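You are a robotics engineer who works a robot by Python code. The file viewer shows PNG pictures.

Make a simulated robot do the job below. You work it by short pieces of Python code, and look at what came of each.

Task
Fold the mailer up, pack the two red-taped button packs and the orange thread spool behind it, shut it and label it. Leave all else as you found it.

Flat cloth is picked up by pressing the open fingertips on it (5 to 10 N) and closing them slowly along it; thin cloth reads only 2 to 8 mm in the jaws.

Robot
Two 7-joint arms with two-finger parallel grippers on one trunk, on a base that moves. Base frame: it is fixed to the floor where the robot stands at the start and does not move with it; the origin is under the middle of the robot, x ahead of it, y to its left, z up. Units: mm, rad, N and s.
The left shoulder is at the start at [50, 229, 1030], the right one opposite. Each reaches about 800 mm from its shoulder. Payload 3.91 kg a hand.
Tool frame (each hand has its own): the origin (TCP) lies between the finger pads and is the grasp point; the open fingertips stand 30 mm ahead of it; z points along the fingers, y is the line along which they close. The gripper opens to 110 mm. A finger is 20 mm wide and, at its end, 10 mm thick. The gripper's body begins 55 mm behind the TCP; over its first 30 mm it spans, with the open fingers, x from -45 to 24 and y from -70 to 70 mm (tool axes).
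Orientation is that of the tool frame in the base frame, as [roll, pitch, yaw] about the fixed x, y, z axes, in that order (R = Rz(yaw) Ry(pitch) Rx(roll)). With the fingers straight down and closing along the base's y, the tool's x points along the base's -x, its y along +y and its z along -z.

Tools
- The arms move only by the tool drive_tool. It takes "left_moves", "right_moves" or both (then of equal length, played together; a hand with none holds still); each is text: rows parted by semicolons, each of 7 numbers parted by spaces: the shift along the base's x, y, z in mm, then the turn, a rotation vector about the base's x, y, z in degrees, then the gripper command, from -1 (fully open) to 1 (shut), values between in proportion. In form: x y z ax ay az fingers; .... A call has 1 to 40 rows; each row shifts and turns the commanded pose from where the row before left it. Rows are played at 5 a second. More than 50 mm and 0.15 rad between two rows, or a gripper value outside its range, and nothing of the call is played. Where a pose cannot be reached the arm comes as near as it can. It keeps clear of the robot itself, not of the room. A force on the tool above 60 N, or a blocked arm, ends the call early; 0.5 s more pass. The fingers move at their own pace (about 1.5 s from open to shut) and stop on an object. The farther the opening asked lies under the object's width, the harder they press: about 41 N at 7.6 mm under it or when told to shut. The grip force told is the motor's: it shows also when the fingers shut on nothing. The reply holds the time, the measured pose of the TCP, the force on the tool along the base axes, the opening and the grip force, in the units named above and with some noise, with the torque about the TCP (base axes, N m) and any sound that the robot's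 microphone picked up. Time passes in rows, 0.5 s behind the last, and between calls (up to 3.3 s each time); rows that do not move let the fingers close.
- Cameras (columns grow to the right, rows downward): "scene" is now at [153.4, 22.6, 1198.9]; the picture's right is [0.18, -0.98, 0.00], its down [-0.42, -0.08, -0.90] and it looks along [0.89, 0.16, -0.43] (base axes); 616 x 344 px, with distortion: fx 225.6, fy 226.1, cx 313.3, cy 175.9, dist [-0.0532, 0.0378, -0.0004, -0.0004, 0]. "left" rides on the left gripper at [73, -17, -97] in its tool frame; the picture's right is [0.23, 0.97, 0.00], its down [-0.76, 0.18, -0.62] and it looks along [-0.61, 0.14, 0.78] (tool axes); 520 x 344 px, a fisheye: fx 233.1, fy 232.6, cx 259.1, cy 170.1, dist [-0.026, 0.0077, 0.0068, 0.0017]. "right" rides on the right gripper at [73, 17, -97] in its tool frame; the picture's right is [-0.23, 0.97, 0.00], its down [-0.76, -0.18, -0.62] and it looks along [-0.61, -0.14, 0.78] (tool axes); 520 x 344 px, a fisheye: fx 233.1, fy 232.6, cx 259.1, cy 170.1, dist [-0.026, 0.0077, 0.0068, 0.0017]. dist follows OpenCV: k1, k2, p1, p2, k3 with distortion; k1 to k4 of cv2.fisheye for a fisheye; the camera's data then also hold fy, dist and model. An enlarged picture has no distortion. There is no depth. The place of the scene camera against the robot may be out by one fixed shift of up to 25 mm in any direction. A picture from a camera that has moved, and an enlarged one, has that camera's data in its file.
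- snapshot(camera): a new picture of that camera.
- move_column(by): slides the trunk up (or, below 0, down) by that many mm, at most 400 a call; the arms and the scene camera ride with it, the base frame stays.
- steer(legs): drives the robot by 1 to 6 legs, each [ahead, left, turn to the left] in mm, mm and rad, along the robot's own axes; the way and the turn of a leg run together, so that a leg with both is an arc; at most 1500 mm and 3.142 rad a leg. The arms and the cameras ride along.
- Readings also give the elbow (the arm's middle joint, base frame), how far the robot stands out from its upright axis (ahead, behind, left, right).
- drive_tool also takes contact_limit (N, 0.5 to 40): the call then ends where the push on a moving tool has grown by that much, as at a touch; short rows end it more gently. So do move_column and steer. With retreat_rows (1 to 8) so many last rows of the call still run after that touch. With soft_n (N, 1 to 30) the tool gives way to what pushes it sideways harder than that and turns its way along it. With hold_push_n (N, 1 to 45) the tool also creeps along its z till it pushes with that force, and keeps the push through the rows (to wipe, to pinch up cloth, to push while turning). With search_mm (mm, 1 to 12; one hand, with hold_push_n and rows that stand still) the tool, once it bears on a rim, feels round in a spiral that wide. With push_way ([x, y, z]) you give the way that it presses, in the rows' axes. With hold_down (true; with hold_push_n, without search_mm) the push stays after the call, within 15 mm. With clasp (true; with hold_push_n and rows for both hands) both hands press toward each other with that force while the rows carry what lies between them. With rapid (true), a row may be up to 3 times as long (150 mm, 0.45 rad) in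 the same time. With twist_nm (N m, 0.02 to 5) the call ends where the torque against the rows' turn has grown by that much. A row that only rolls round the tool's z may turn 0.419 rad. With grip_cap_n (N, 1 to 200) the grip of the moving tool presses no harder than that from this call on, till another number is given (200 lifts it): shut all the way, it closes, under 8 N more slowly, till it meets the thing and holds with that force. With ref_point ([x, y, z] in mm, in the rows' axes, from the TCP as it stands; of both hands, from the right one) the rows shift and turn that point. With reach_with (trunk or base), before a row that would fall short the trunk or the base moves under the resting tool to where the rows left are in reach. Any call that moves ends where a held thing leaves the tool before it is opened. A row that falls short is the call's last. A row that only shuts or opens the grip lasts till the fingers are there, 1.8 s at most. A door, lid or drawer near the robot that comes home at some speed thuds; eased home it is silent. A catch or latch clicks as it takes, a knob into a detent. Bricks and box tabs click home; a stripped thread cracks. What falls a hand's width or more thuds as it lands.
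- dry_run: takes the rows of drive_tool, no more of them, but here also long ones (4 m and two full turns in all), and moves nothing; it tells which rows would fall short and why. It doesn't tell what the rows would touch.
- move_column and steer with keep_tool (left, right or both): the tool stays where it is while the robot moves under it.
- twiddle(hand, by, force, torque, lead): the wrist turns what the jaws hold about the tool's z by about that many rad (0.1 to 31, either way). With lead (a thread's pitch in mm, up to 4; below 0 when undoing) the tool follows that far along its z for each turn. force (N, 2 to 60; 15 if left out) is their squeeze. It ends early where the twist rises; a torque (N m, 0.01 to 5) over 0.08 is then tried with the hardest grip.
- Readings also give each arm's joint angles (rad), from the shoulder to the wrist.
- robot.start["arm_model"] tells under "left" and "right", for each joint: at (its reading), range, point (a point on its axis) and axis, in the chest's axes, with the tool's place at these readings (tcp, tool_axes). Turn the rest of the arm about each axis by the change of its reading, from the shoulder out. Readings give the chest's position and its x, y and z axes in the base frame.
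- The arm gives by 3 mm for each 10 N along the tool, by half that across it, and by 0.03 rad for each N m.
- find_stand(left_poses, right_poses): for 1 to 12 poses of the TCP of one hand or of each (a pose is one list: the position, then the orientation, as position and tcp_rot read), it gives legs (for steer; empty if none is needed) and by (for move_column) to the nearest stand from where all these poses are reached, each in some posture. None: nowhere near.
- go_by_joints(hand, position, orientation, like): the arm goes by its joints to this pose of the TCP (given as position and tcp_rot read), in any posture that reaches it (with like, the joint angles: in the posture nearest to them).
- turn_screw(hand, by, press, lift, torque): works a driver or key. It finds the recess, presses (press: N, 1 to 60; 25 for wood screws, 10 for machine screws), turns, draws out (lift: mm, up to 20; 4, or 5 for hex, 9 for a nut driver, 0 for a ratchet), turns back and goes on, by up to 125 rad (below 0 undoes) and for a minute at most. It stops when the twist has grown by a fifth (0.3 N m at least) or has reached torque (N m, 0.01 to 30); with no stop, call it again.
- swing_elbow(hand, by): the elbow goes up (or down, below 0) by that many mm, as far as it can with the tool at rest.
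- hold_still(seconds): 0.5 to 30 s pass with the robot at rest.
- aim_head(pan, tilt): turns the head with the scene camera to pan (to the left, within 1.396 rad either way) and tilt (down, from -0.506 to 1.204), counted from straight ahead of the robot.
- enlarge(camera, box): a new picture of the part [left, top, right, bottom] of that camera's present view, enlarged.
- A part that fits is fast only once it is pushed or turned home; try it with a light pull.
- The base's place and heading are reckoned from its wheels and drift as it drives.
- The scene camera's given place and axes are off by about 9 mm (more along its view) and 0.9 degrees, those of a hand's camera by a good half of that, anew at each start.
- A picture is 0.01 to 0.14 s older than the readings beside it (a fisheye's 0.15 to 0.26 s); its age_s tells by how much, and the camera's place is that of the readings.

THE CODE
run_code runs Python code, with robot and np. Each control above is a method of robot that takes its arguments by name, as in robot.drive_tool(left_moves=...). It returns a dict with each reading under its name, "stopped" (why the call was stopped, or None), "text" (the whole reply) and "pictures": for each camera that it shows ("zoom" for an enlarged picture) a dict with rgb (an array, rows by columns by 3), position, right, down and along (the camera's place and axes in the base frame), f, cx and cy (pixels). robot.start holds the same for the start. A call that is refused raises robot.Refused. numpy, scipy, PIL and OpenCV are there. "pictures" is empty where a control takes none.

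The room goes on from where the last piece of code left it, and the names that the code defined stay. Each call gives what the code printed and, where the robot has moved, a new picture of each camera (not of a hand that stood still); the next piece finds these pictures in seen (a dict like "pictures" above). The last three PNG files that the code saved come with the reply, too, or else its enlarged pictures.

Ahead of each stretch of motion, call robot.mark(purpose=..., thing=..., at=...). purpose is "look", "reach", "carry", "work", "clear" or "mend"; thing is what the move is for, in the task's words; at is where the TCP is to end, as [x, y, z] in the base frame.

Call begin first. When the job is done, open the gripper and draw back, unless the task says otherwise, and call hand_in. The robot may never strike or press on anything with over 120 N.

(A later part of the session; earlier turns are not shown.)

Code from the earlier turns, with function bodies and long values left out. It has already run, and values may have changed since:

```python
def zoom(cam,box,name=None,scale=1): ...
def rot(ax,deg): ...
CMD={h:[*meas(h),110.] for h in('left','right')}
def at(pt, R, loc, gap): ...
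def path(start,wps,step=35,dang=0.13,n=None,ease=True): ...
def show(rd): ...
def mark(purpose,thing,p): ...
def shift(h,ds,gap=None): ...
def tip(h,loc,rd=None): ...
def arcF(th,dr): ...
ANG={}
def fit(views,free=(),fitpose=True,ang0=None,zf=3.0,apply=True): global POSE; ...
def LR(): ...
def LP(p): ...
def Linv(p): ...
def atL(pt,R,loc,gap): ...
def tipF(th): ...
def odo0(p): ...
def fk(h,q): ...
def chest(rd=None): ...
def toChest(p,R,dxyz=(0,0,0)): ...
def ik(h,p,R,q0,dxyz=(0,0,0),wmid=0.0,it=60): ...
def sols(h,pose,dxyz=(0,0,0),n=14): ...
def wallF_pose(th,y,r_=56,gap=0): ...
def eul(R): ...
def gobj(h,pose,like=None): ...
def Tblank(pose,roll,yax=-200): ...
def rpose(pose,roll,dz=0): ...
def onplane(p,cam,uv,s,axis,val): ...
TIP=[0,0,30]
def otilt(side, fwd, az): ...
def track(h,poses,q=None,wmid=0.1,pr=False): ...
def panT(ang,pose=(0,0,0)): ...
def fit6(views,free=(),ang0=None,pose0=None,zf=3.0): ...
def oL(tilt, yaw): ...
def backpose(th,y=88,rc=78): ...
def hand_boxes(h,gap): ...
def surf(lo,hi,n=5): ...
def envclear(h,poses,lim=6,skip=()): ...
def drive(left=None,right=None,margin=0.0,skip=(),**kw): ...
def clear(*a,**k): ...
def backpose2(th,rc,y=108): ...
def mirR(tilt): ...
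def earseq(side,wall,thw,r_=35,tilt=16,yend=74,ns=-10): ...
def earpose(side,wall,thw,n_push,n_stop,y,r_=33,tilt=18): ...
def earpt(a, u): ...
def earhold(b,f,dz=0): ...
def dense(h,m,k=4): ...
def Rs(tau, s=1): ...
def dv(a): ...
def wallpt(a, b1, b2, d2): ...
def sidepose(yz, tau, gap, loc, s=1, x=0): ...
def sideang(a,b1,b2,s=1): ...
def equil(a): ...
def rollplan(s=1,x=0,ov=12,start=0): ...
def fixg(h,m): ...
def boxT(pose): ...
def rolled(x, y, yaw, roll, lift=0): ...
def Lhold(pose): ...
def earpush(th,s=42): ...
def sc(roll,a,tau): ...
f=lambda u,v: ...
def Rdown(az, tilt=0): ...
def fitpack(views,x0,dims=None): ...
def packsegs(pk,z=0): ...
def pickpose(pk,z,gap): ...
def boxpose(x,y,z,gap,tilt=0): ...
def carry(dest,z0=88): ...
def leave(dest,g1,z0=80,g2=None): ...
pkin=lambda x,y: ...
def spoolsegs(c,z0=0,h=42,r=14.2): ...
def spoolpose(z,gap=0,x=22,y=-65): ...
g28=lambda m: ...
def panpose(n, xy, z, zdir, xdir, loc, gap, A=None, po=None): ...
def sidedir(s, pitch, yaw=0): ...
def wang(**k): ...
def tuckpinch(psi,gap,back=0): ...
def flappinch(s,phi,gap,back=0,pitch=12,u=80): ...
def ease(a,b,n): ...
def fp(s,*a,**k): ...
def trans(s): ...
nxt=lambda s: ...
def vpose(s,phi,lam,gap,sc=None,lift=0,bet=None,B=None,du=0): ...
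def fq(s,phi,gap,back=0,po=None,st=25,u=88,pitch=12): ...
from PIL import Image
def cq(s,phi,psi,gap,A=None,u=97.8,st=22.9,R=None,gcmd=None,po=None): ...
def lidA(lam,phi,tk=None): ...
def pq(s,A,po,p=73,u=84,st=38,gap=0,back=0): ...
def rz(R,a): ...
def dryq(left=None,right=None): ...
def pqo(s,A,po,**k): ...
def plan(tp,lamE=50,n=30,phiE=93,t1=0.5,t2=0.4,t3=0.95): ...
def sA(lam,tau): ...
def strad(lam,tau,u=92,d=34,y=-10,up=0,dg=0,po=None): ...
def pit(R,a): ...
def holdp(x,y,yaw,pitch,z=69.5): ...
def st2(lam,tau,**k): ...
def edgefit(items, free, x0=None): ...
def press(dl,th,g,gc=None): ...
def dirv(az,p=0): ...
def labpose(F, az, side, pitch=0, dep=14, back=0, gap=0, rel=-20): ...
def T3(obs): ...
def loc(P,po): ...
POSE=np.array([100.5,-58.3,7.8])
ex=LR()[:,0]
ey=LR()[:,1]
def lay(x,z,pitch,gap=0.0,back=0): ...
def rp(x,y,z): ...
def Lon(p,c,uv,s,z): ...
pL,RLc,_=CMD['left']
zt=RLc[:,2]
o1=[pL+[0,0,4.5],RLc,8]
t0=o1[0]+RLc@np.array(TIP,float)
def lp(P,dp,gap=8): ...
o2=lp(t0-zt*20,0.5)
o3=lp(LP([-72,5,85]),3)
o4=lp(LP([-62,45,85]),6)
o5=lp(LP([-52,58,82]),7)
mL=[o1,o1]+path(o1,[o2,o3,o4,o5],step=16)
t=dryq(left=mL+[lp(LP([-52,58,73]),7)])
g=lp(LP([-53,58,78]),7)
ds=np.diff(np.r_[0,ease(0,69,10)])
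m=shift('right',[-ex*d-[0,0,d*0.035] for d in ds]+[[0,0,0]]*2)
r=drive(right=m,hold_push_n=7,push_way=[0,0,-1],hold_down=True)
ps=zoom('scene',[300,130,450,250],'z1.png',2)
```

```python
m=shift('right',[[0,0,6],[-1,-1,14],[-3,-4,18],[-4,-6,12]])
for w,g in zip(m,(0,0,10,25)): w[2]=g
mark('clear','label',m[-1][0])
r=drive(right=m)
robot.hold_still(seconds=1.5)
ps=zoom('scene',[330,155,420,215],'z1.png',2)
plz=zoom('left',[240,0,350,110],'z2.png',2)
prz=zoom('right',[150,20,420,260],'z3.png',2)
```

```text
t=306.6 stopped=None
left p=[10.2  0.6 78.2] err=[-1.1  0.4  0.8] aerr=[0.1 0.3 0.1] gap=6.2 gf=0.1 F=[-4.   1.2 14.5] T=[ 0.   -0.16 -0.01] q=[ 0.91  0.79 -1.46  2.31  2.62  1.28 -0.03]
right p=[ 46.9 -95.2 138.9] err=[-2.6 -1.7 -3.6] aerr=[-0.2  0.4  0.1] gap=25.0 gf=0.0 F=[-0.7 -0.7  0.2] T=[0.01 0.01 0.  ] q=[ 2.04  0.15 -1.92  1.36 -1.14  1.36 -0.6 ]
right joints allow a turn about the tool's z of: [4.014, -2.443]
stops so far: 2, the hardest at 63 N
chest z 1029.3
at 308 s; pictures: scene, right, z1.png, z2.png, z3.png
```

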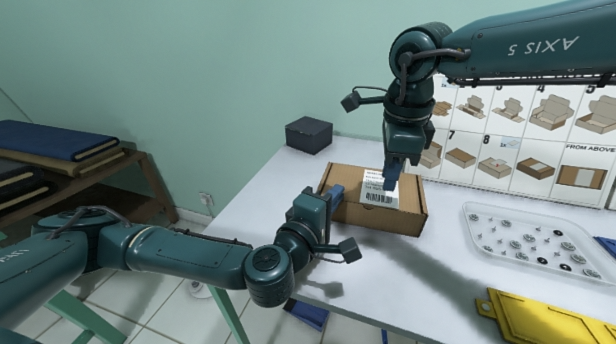

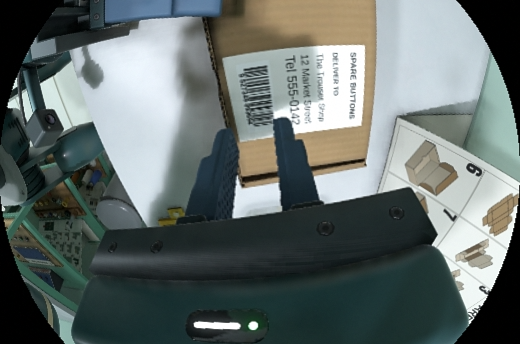

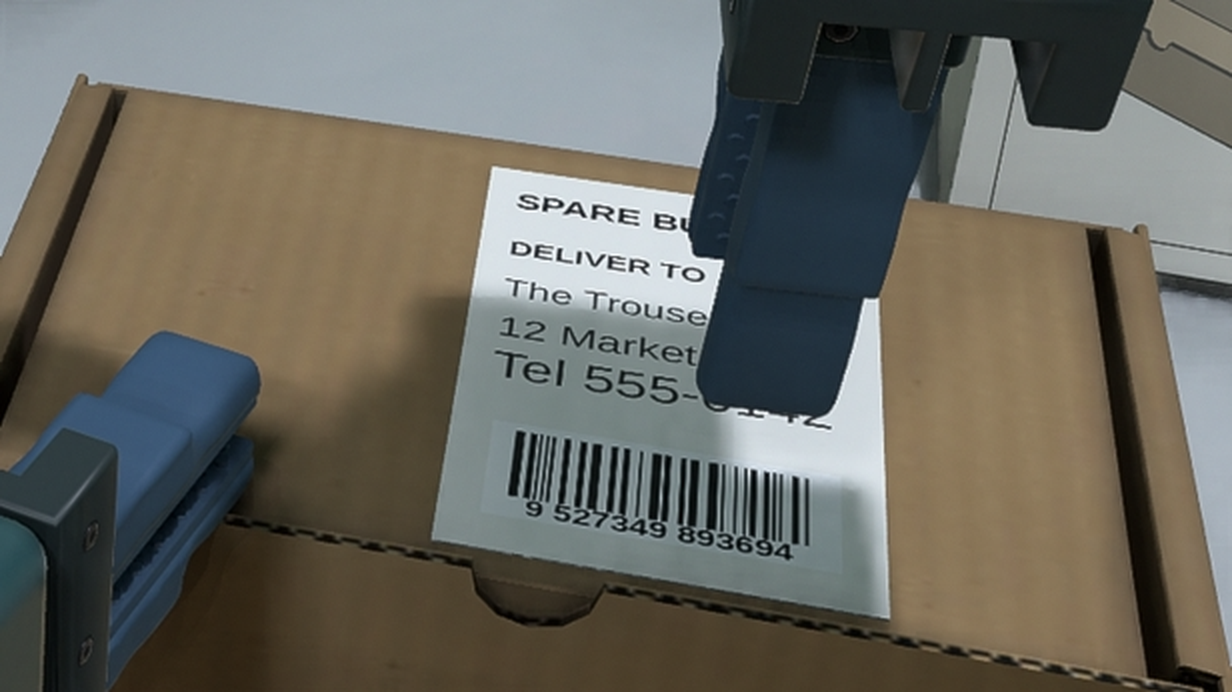

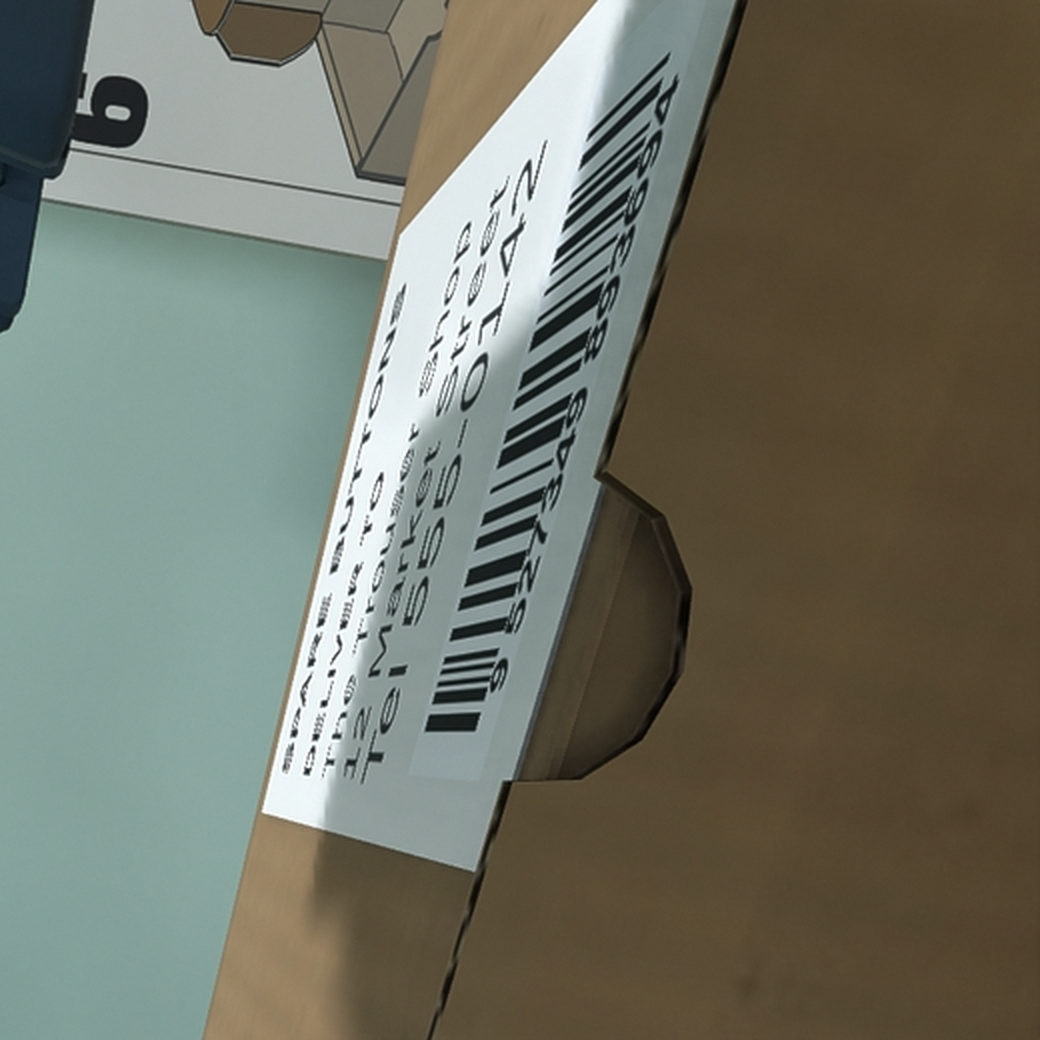

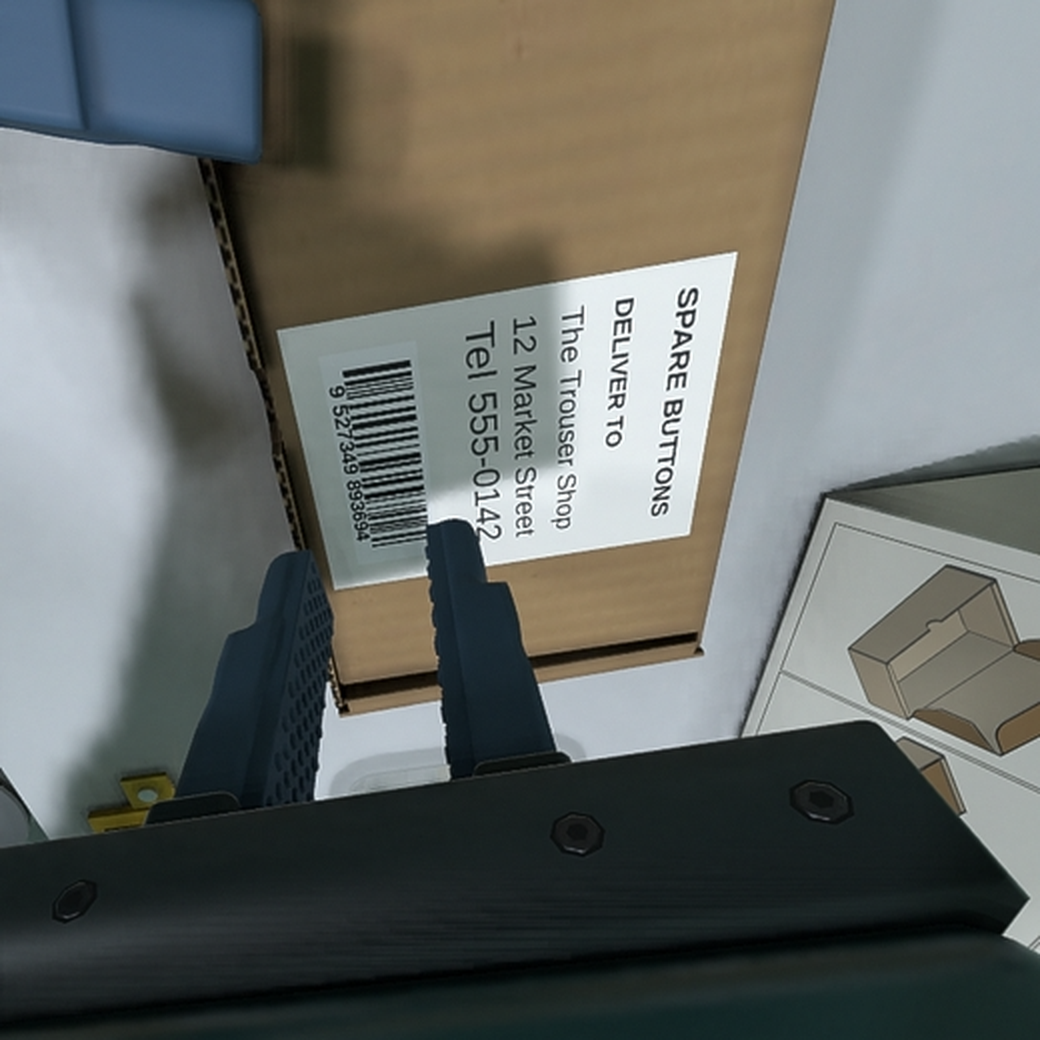

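```python
pL,RLc,gL=CMD['left']; pR,RRc,gR=CMD['right']
l1=[pL+[-3,1,20],RLc,gL]; l2=[pL+[-22,45,62],rot([0,0,1],-4)@RLc,30]; l3=[pL+[-35,135,105],rot([0,0,1],-10)@rot([0,1,0],-6)@RLc,100]
r1=[pR+[-18,-30,35],RRc,55]; r2=[pR+[-70,-140,70],RRc,100]
mL=fixg('left',path(CMD['left'],[l1,l2,l3],n=12)); mR=fixg('right',path(CMD['right'],[r1,r2],n=12))
print(clear('left',mL[2:],ANG,[95,-66,3]),envclear('left',mL,lim=15),envclear('right',mR,lim=15))
t=dryq(mL,mR); print(t)
if t.startswith('every'):
    mark('clear','mailer',l3[0])
    r=drive(mL,mR)
    robot.hold_still(seconds=4)
    ps=zoom('scene',[300,140,450,250],'z1.png',2)
    p2=zoom('scene',[400,120,616,344],'z2.png',2)
```

```text
[] [] []
left hand would fall short: row 7, 8, 9 (row 7: joint 4, 5 at its end (1 is at the shoulder); short by 18.0 mm and 0.017 rad; the last pose is in reach with the trunk moved by 50.0 mm; with reach_with the robot looks for a place from which the rows are in reach)
at 308 s; pictures: scene
```

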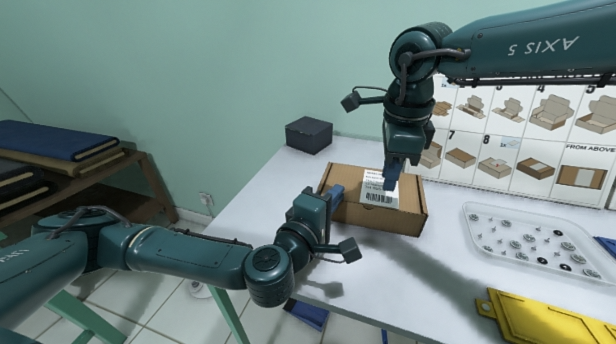

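```python
l1=[pL+[-2,1,20],RLc,gL]; l2=[pL+[0,50,62],rot([0,1,0],-2)@RLc,30]; l3=[pL+[12,165,110],rot([0,0,1],-4)@rot([0,1,0],-8)@RLc,100]
mL=fixg('left',path(CMD['left'],[l1,l2,l3],n=12))
print(clear('left',mL[2:],ANG,[95,-66,3]),envclear('left',mL,lim=15))
t=dryq(mL,mR); print(t)
if t.startswith('every'):
    mark('clear','mailer',l3[0])
    r=drive(mL,mR)
    robot.hold_still(seconds=3)
    ps=zoom('scene',[300,140,450,250],'z1.png',2)
    p2=zoom('scene',[400,120,616,344],'z2.png',2)
```

```text
[] []
every row is in reach
t=311.6 stopped=None
left p=[ 23.9 164.2 179.5] err=[ 0.5 -1.  -7.9] aerr=[0.1 1.2 0.2] gap=100.4 gf=0.1 F=[0.2 0.2 0.1] T=[ 0.04 -0.04 -0.04] q=[ 0.97  1.47 -1.21  2.37  2.65  0.66  0.3 ]
right p=[ -21.3 -234.9  208.2] err=[-0.8 -1.4 -4.3] aerr=[ 0.1  0.3 -0.2] gap=99.9 gf=0.1 F=[0.8 0.3 0.2] T=[ 0.01  0.03 -0.02] q=[ 2.26  0.63 -1.89  1.81 -1.09  1.5  -0.61]
left joints allow a turn about the tool's z of: [3.316, -2.793]
right joints allow a turn about the tool's z of: [4.014, -2.443]
stops so far: 2, the hardest at 63 N
chest z 1027.3
at 315 s; pictures: scene, right, left, z1.png, z2.png
```

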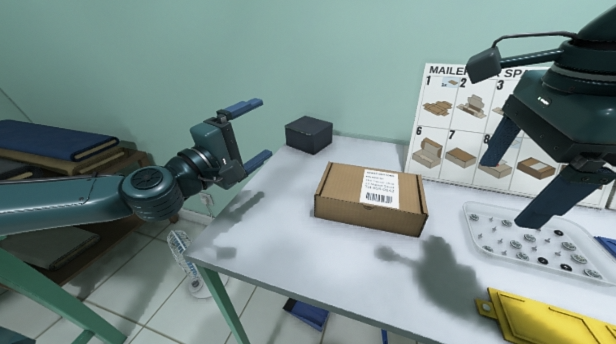

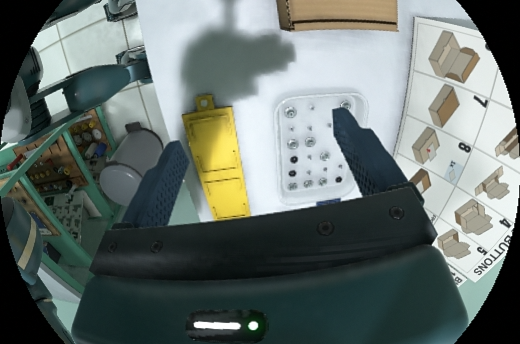

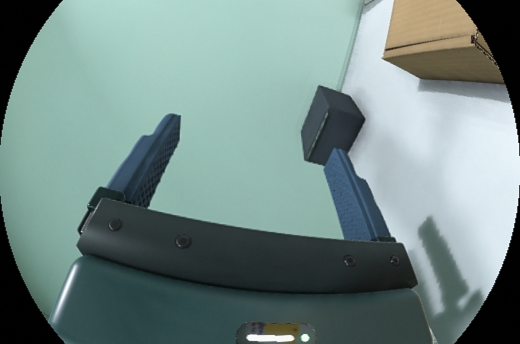

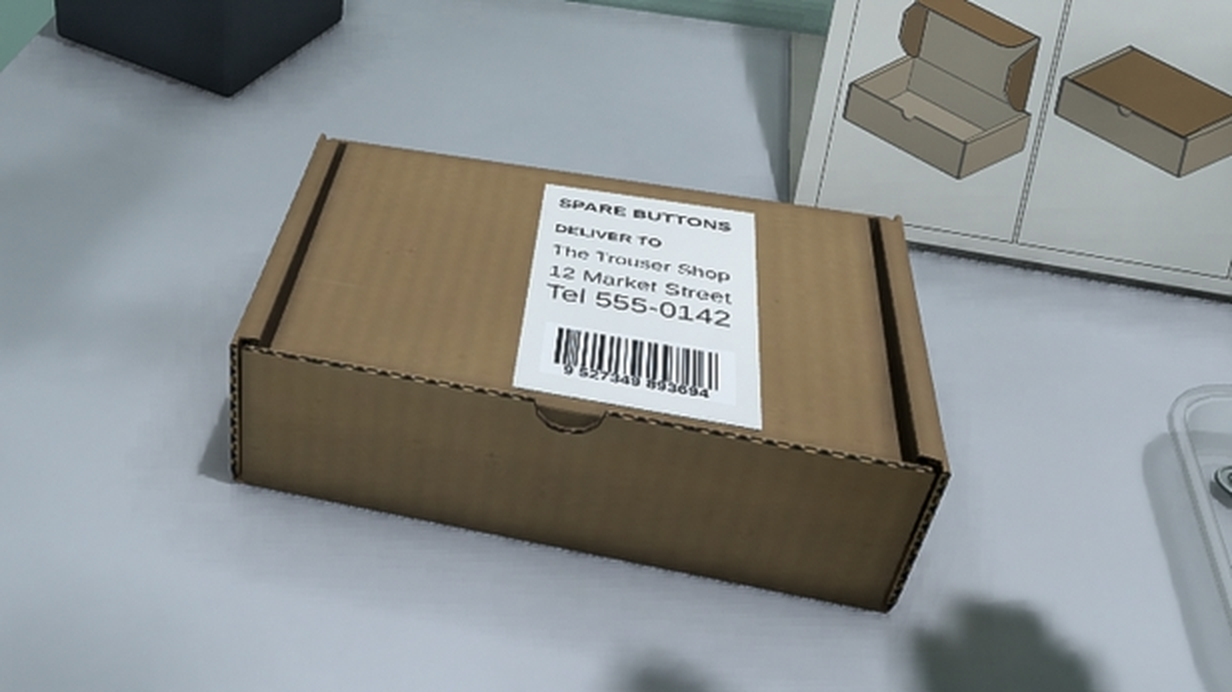

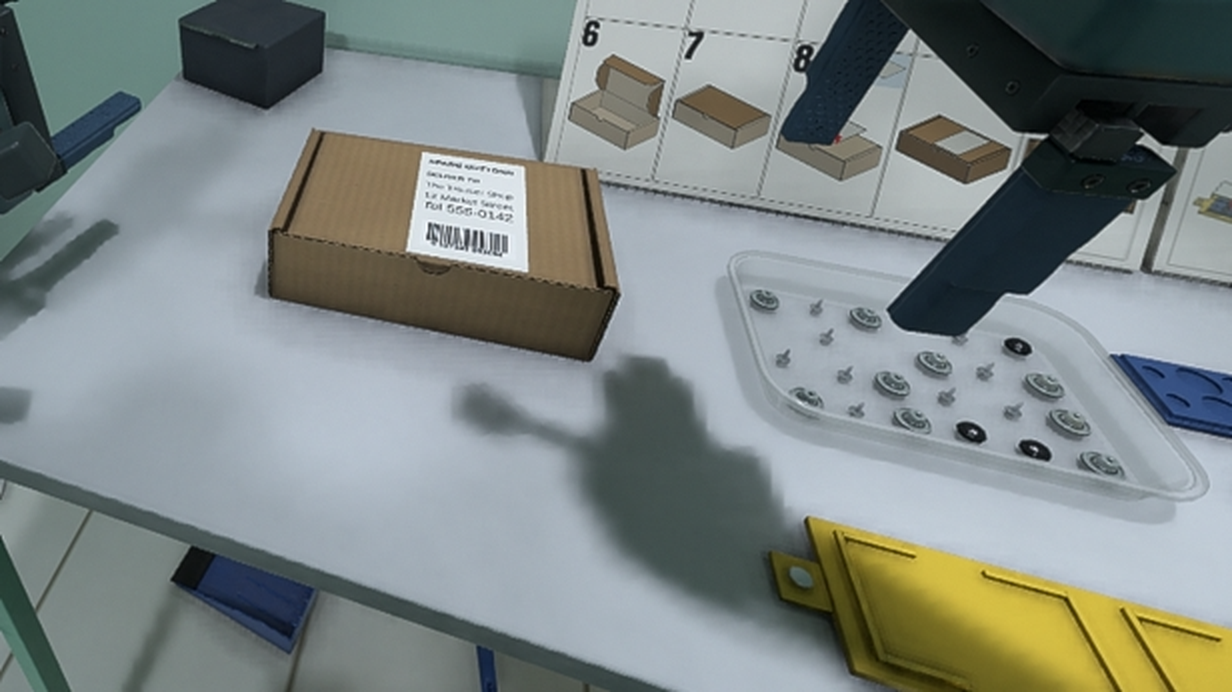

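```python
s0=robot.start['pictures']['scene']['rgb']; Image.fromarray(s0).resize((1232,688),Image.LANCZOS).save('start.png')
s1=robot.snapshot(camera='scene')['pictures']['scene']['rgb']; Image.fromarray(s1).resize((1232,688),Image.LANCZOS).save('now.png')
pq_=zoom('scene',[270,280,400,344],'z1.png',2)
```

```text
at 315 s; pictures: start.png, now.png, z1.png
```

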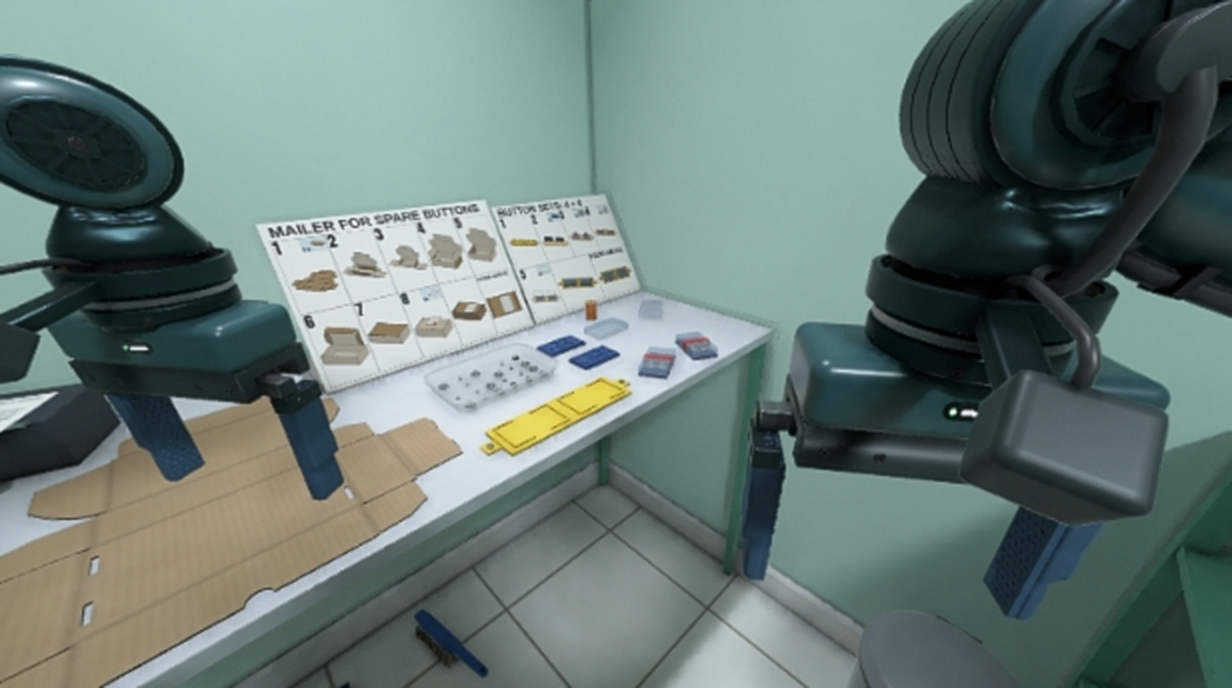

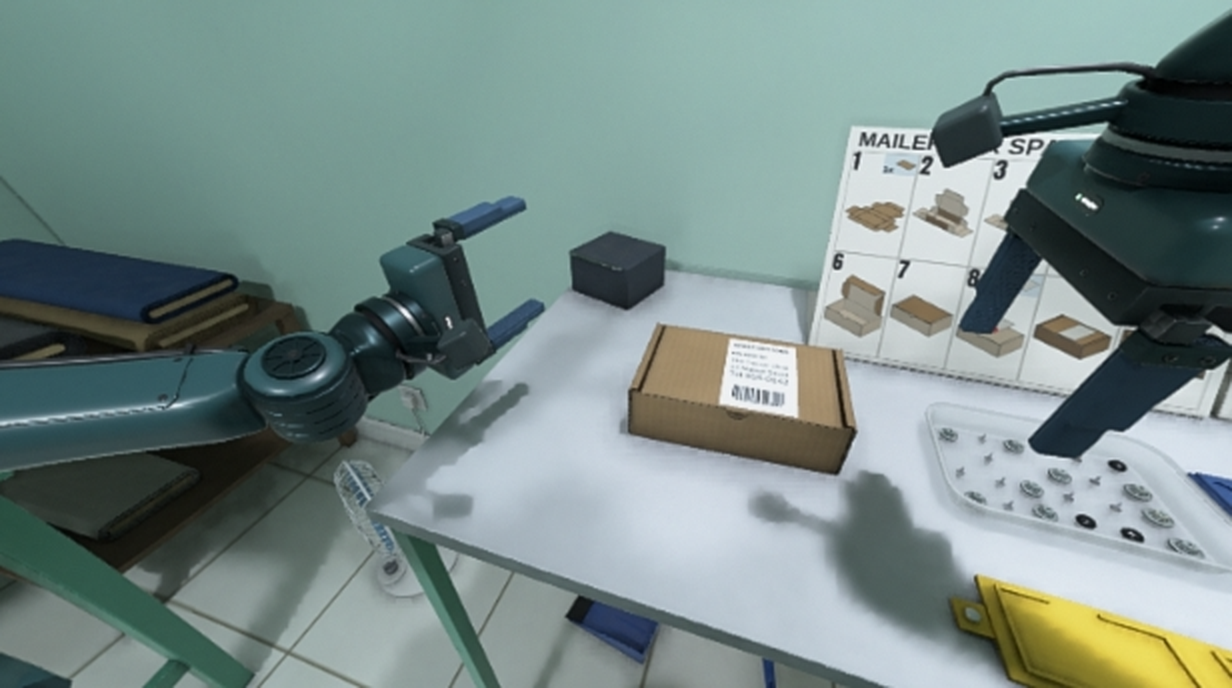

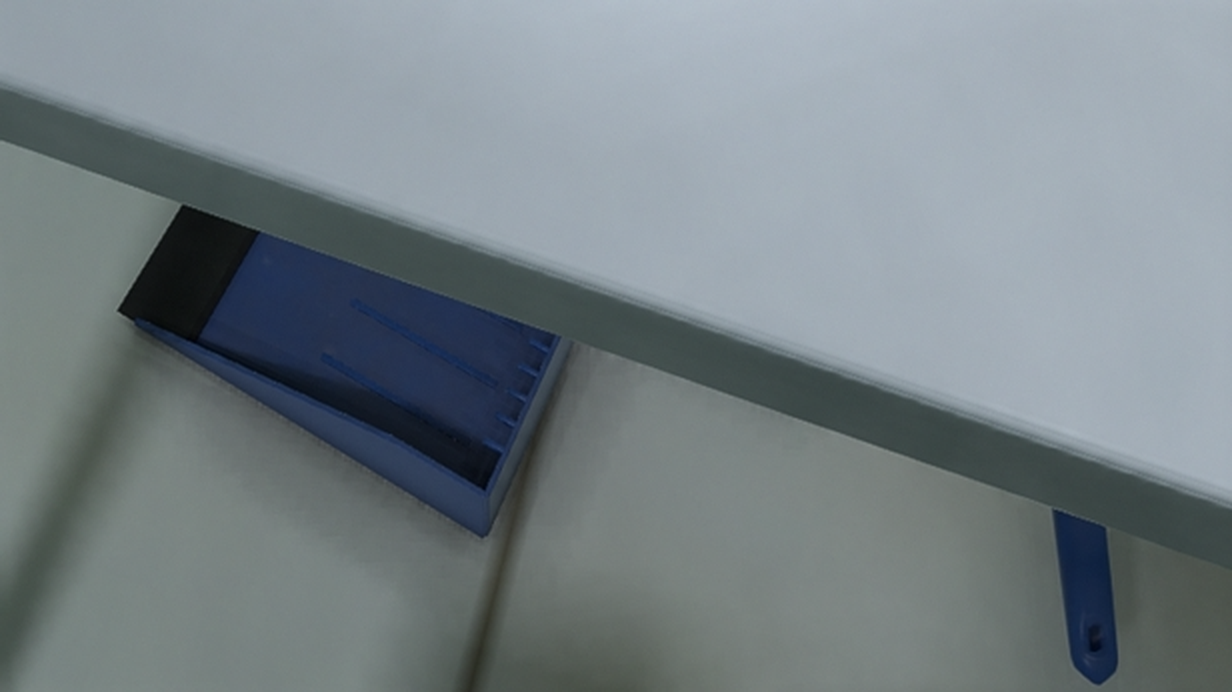

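Request:
hand_in()

```text
Handed in.
```

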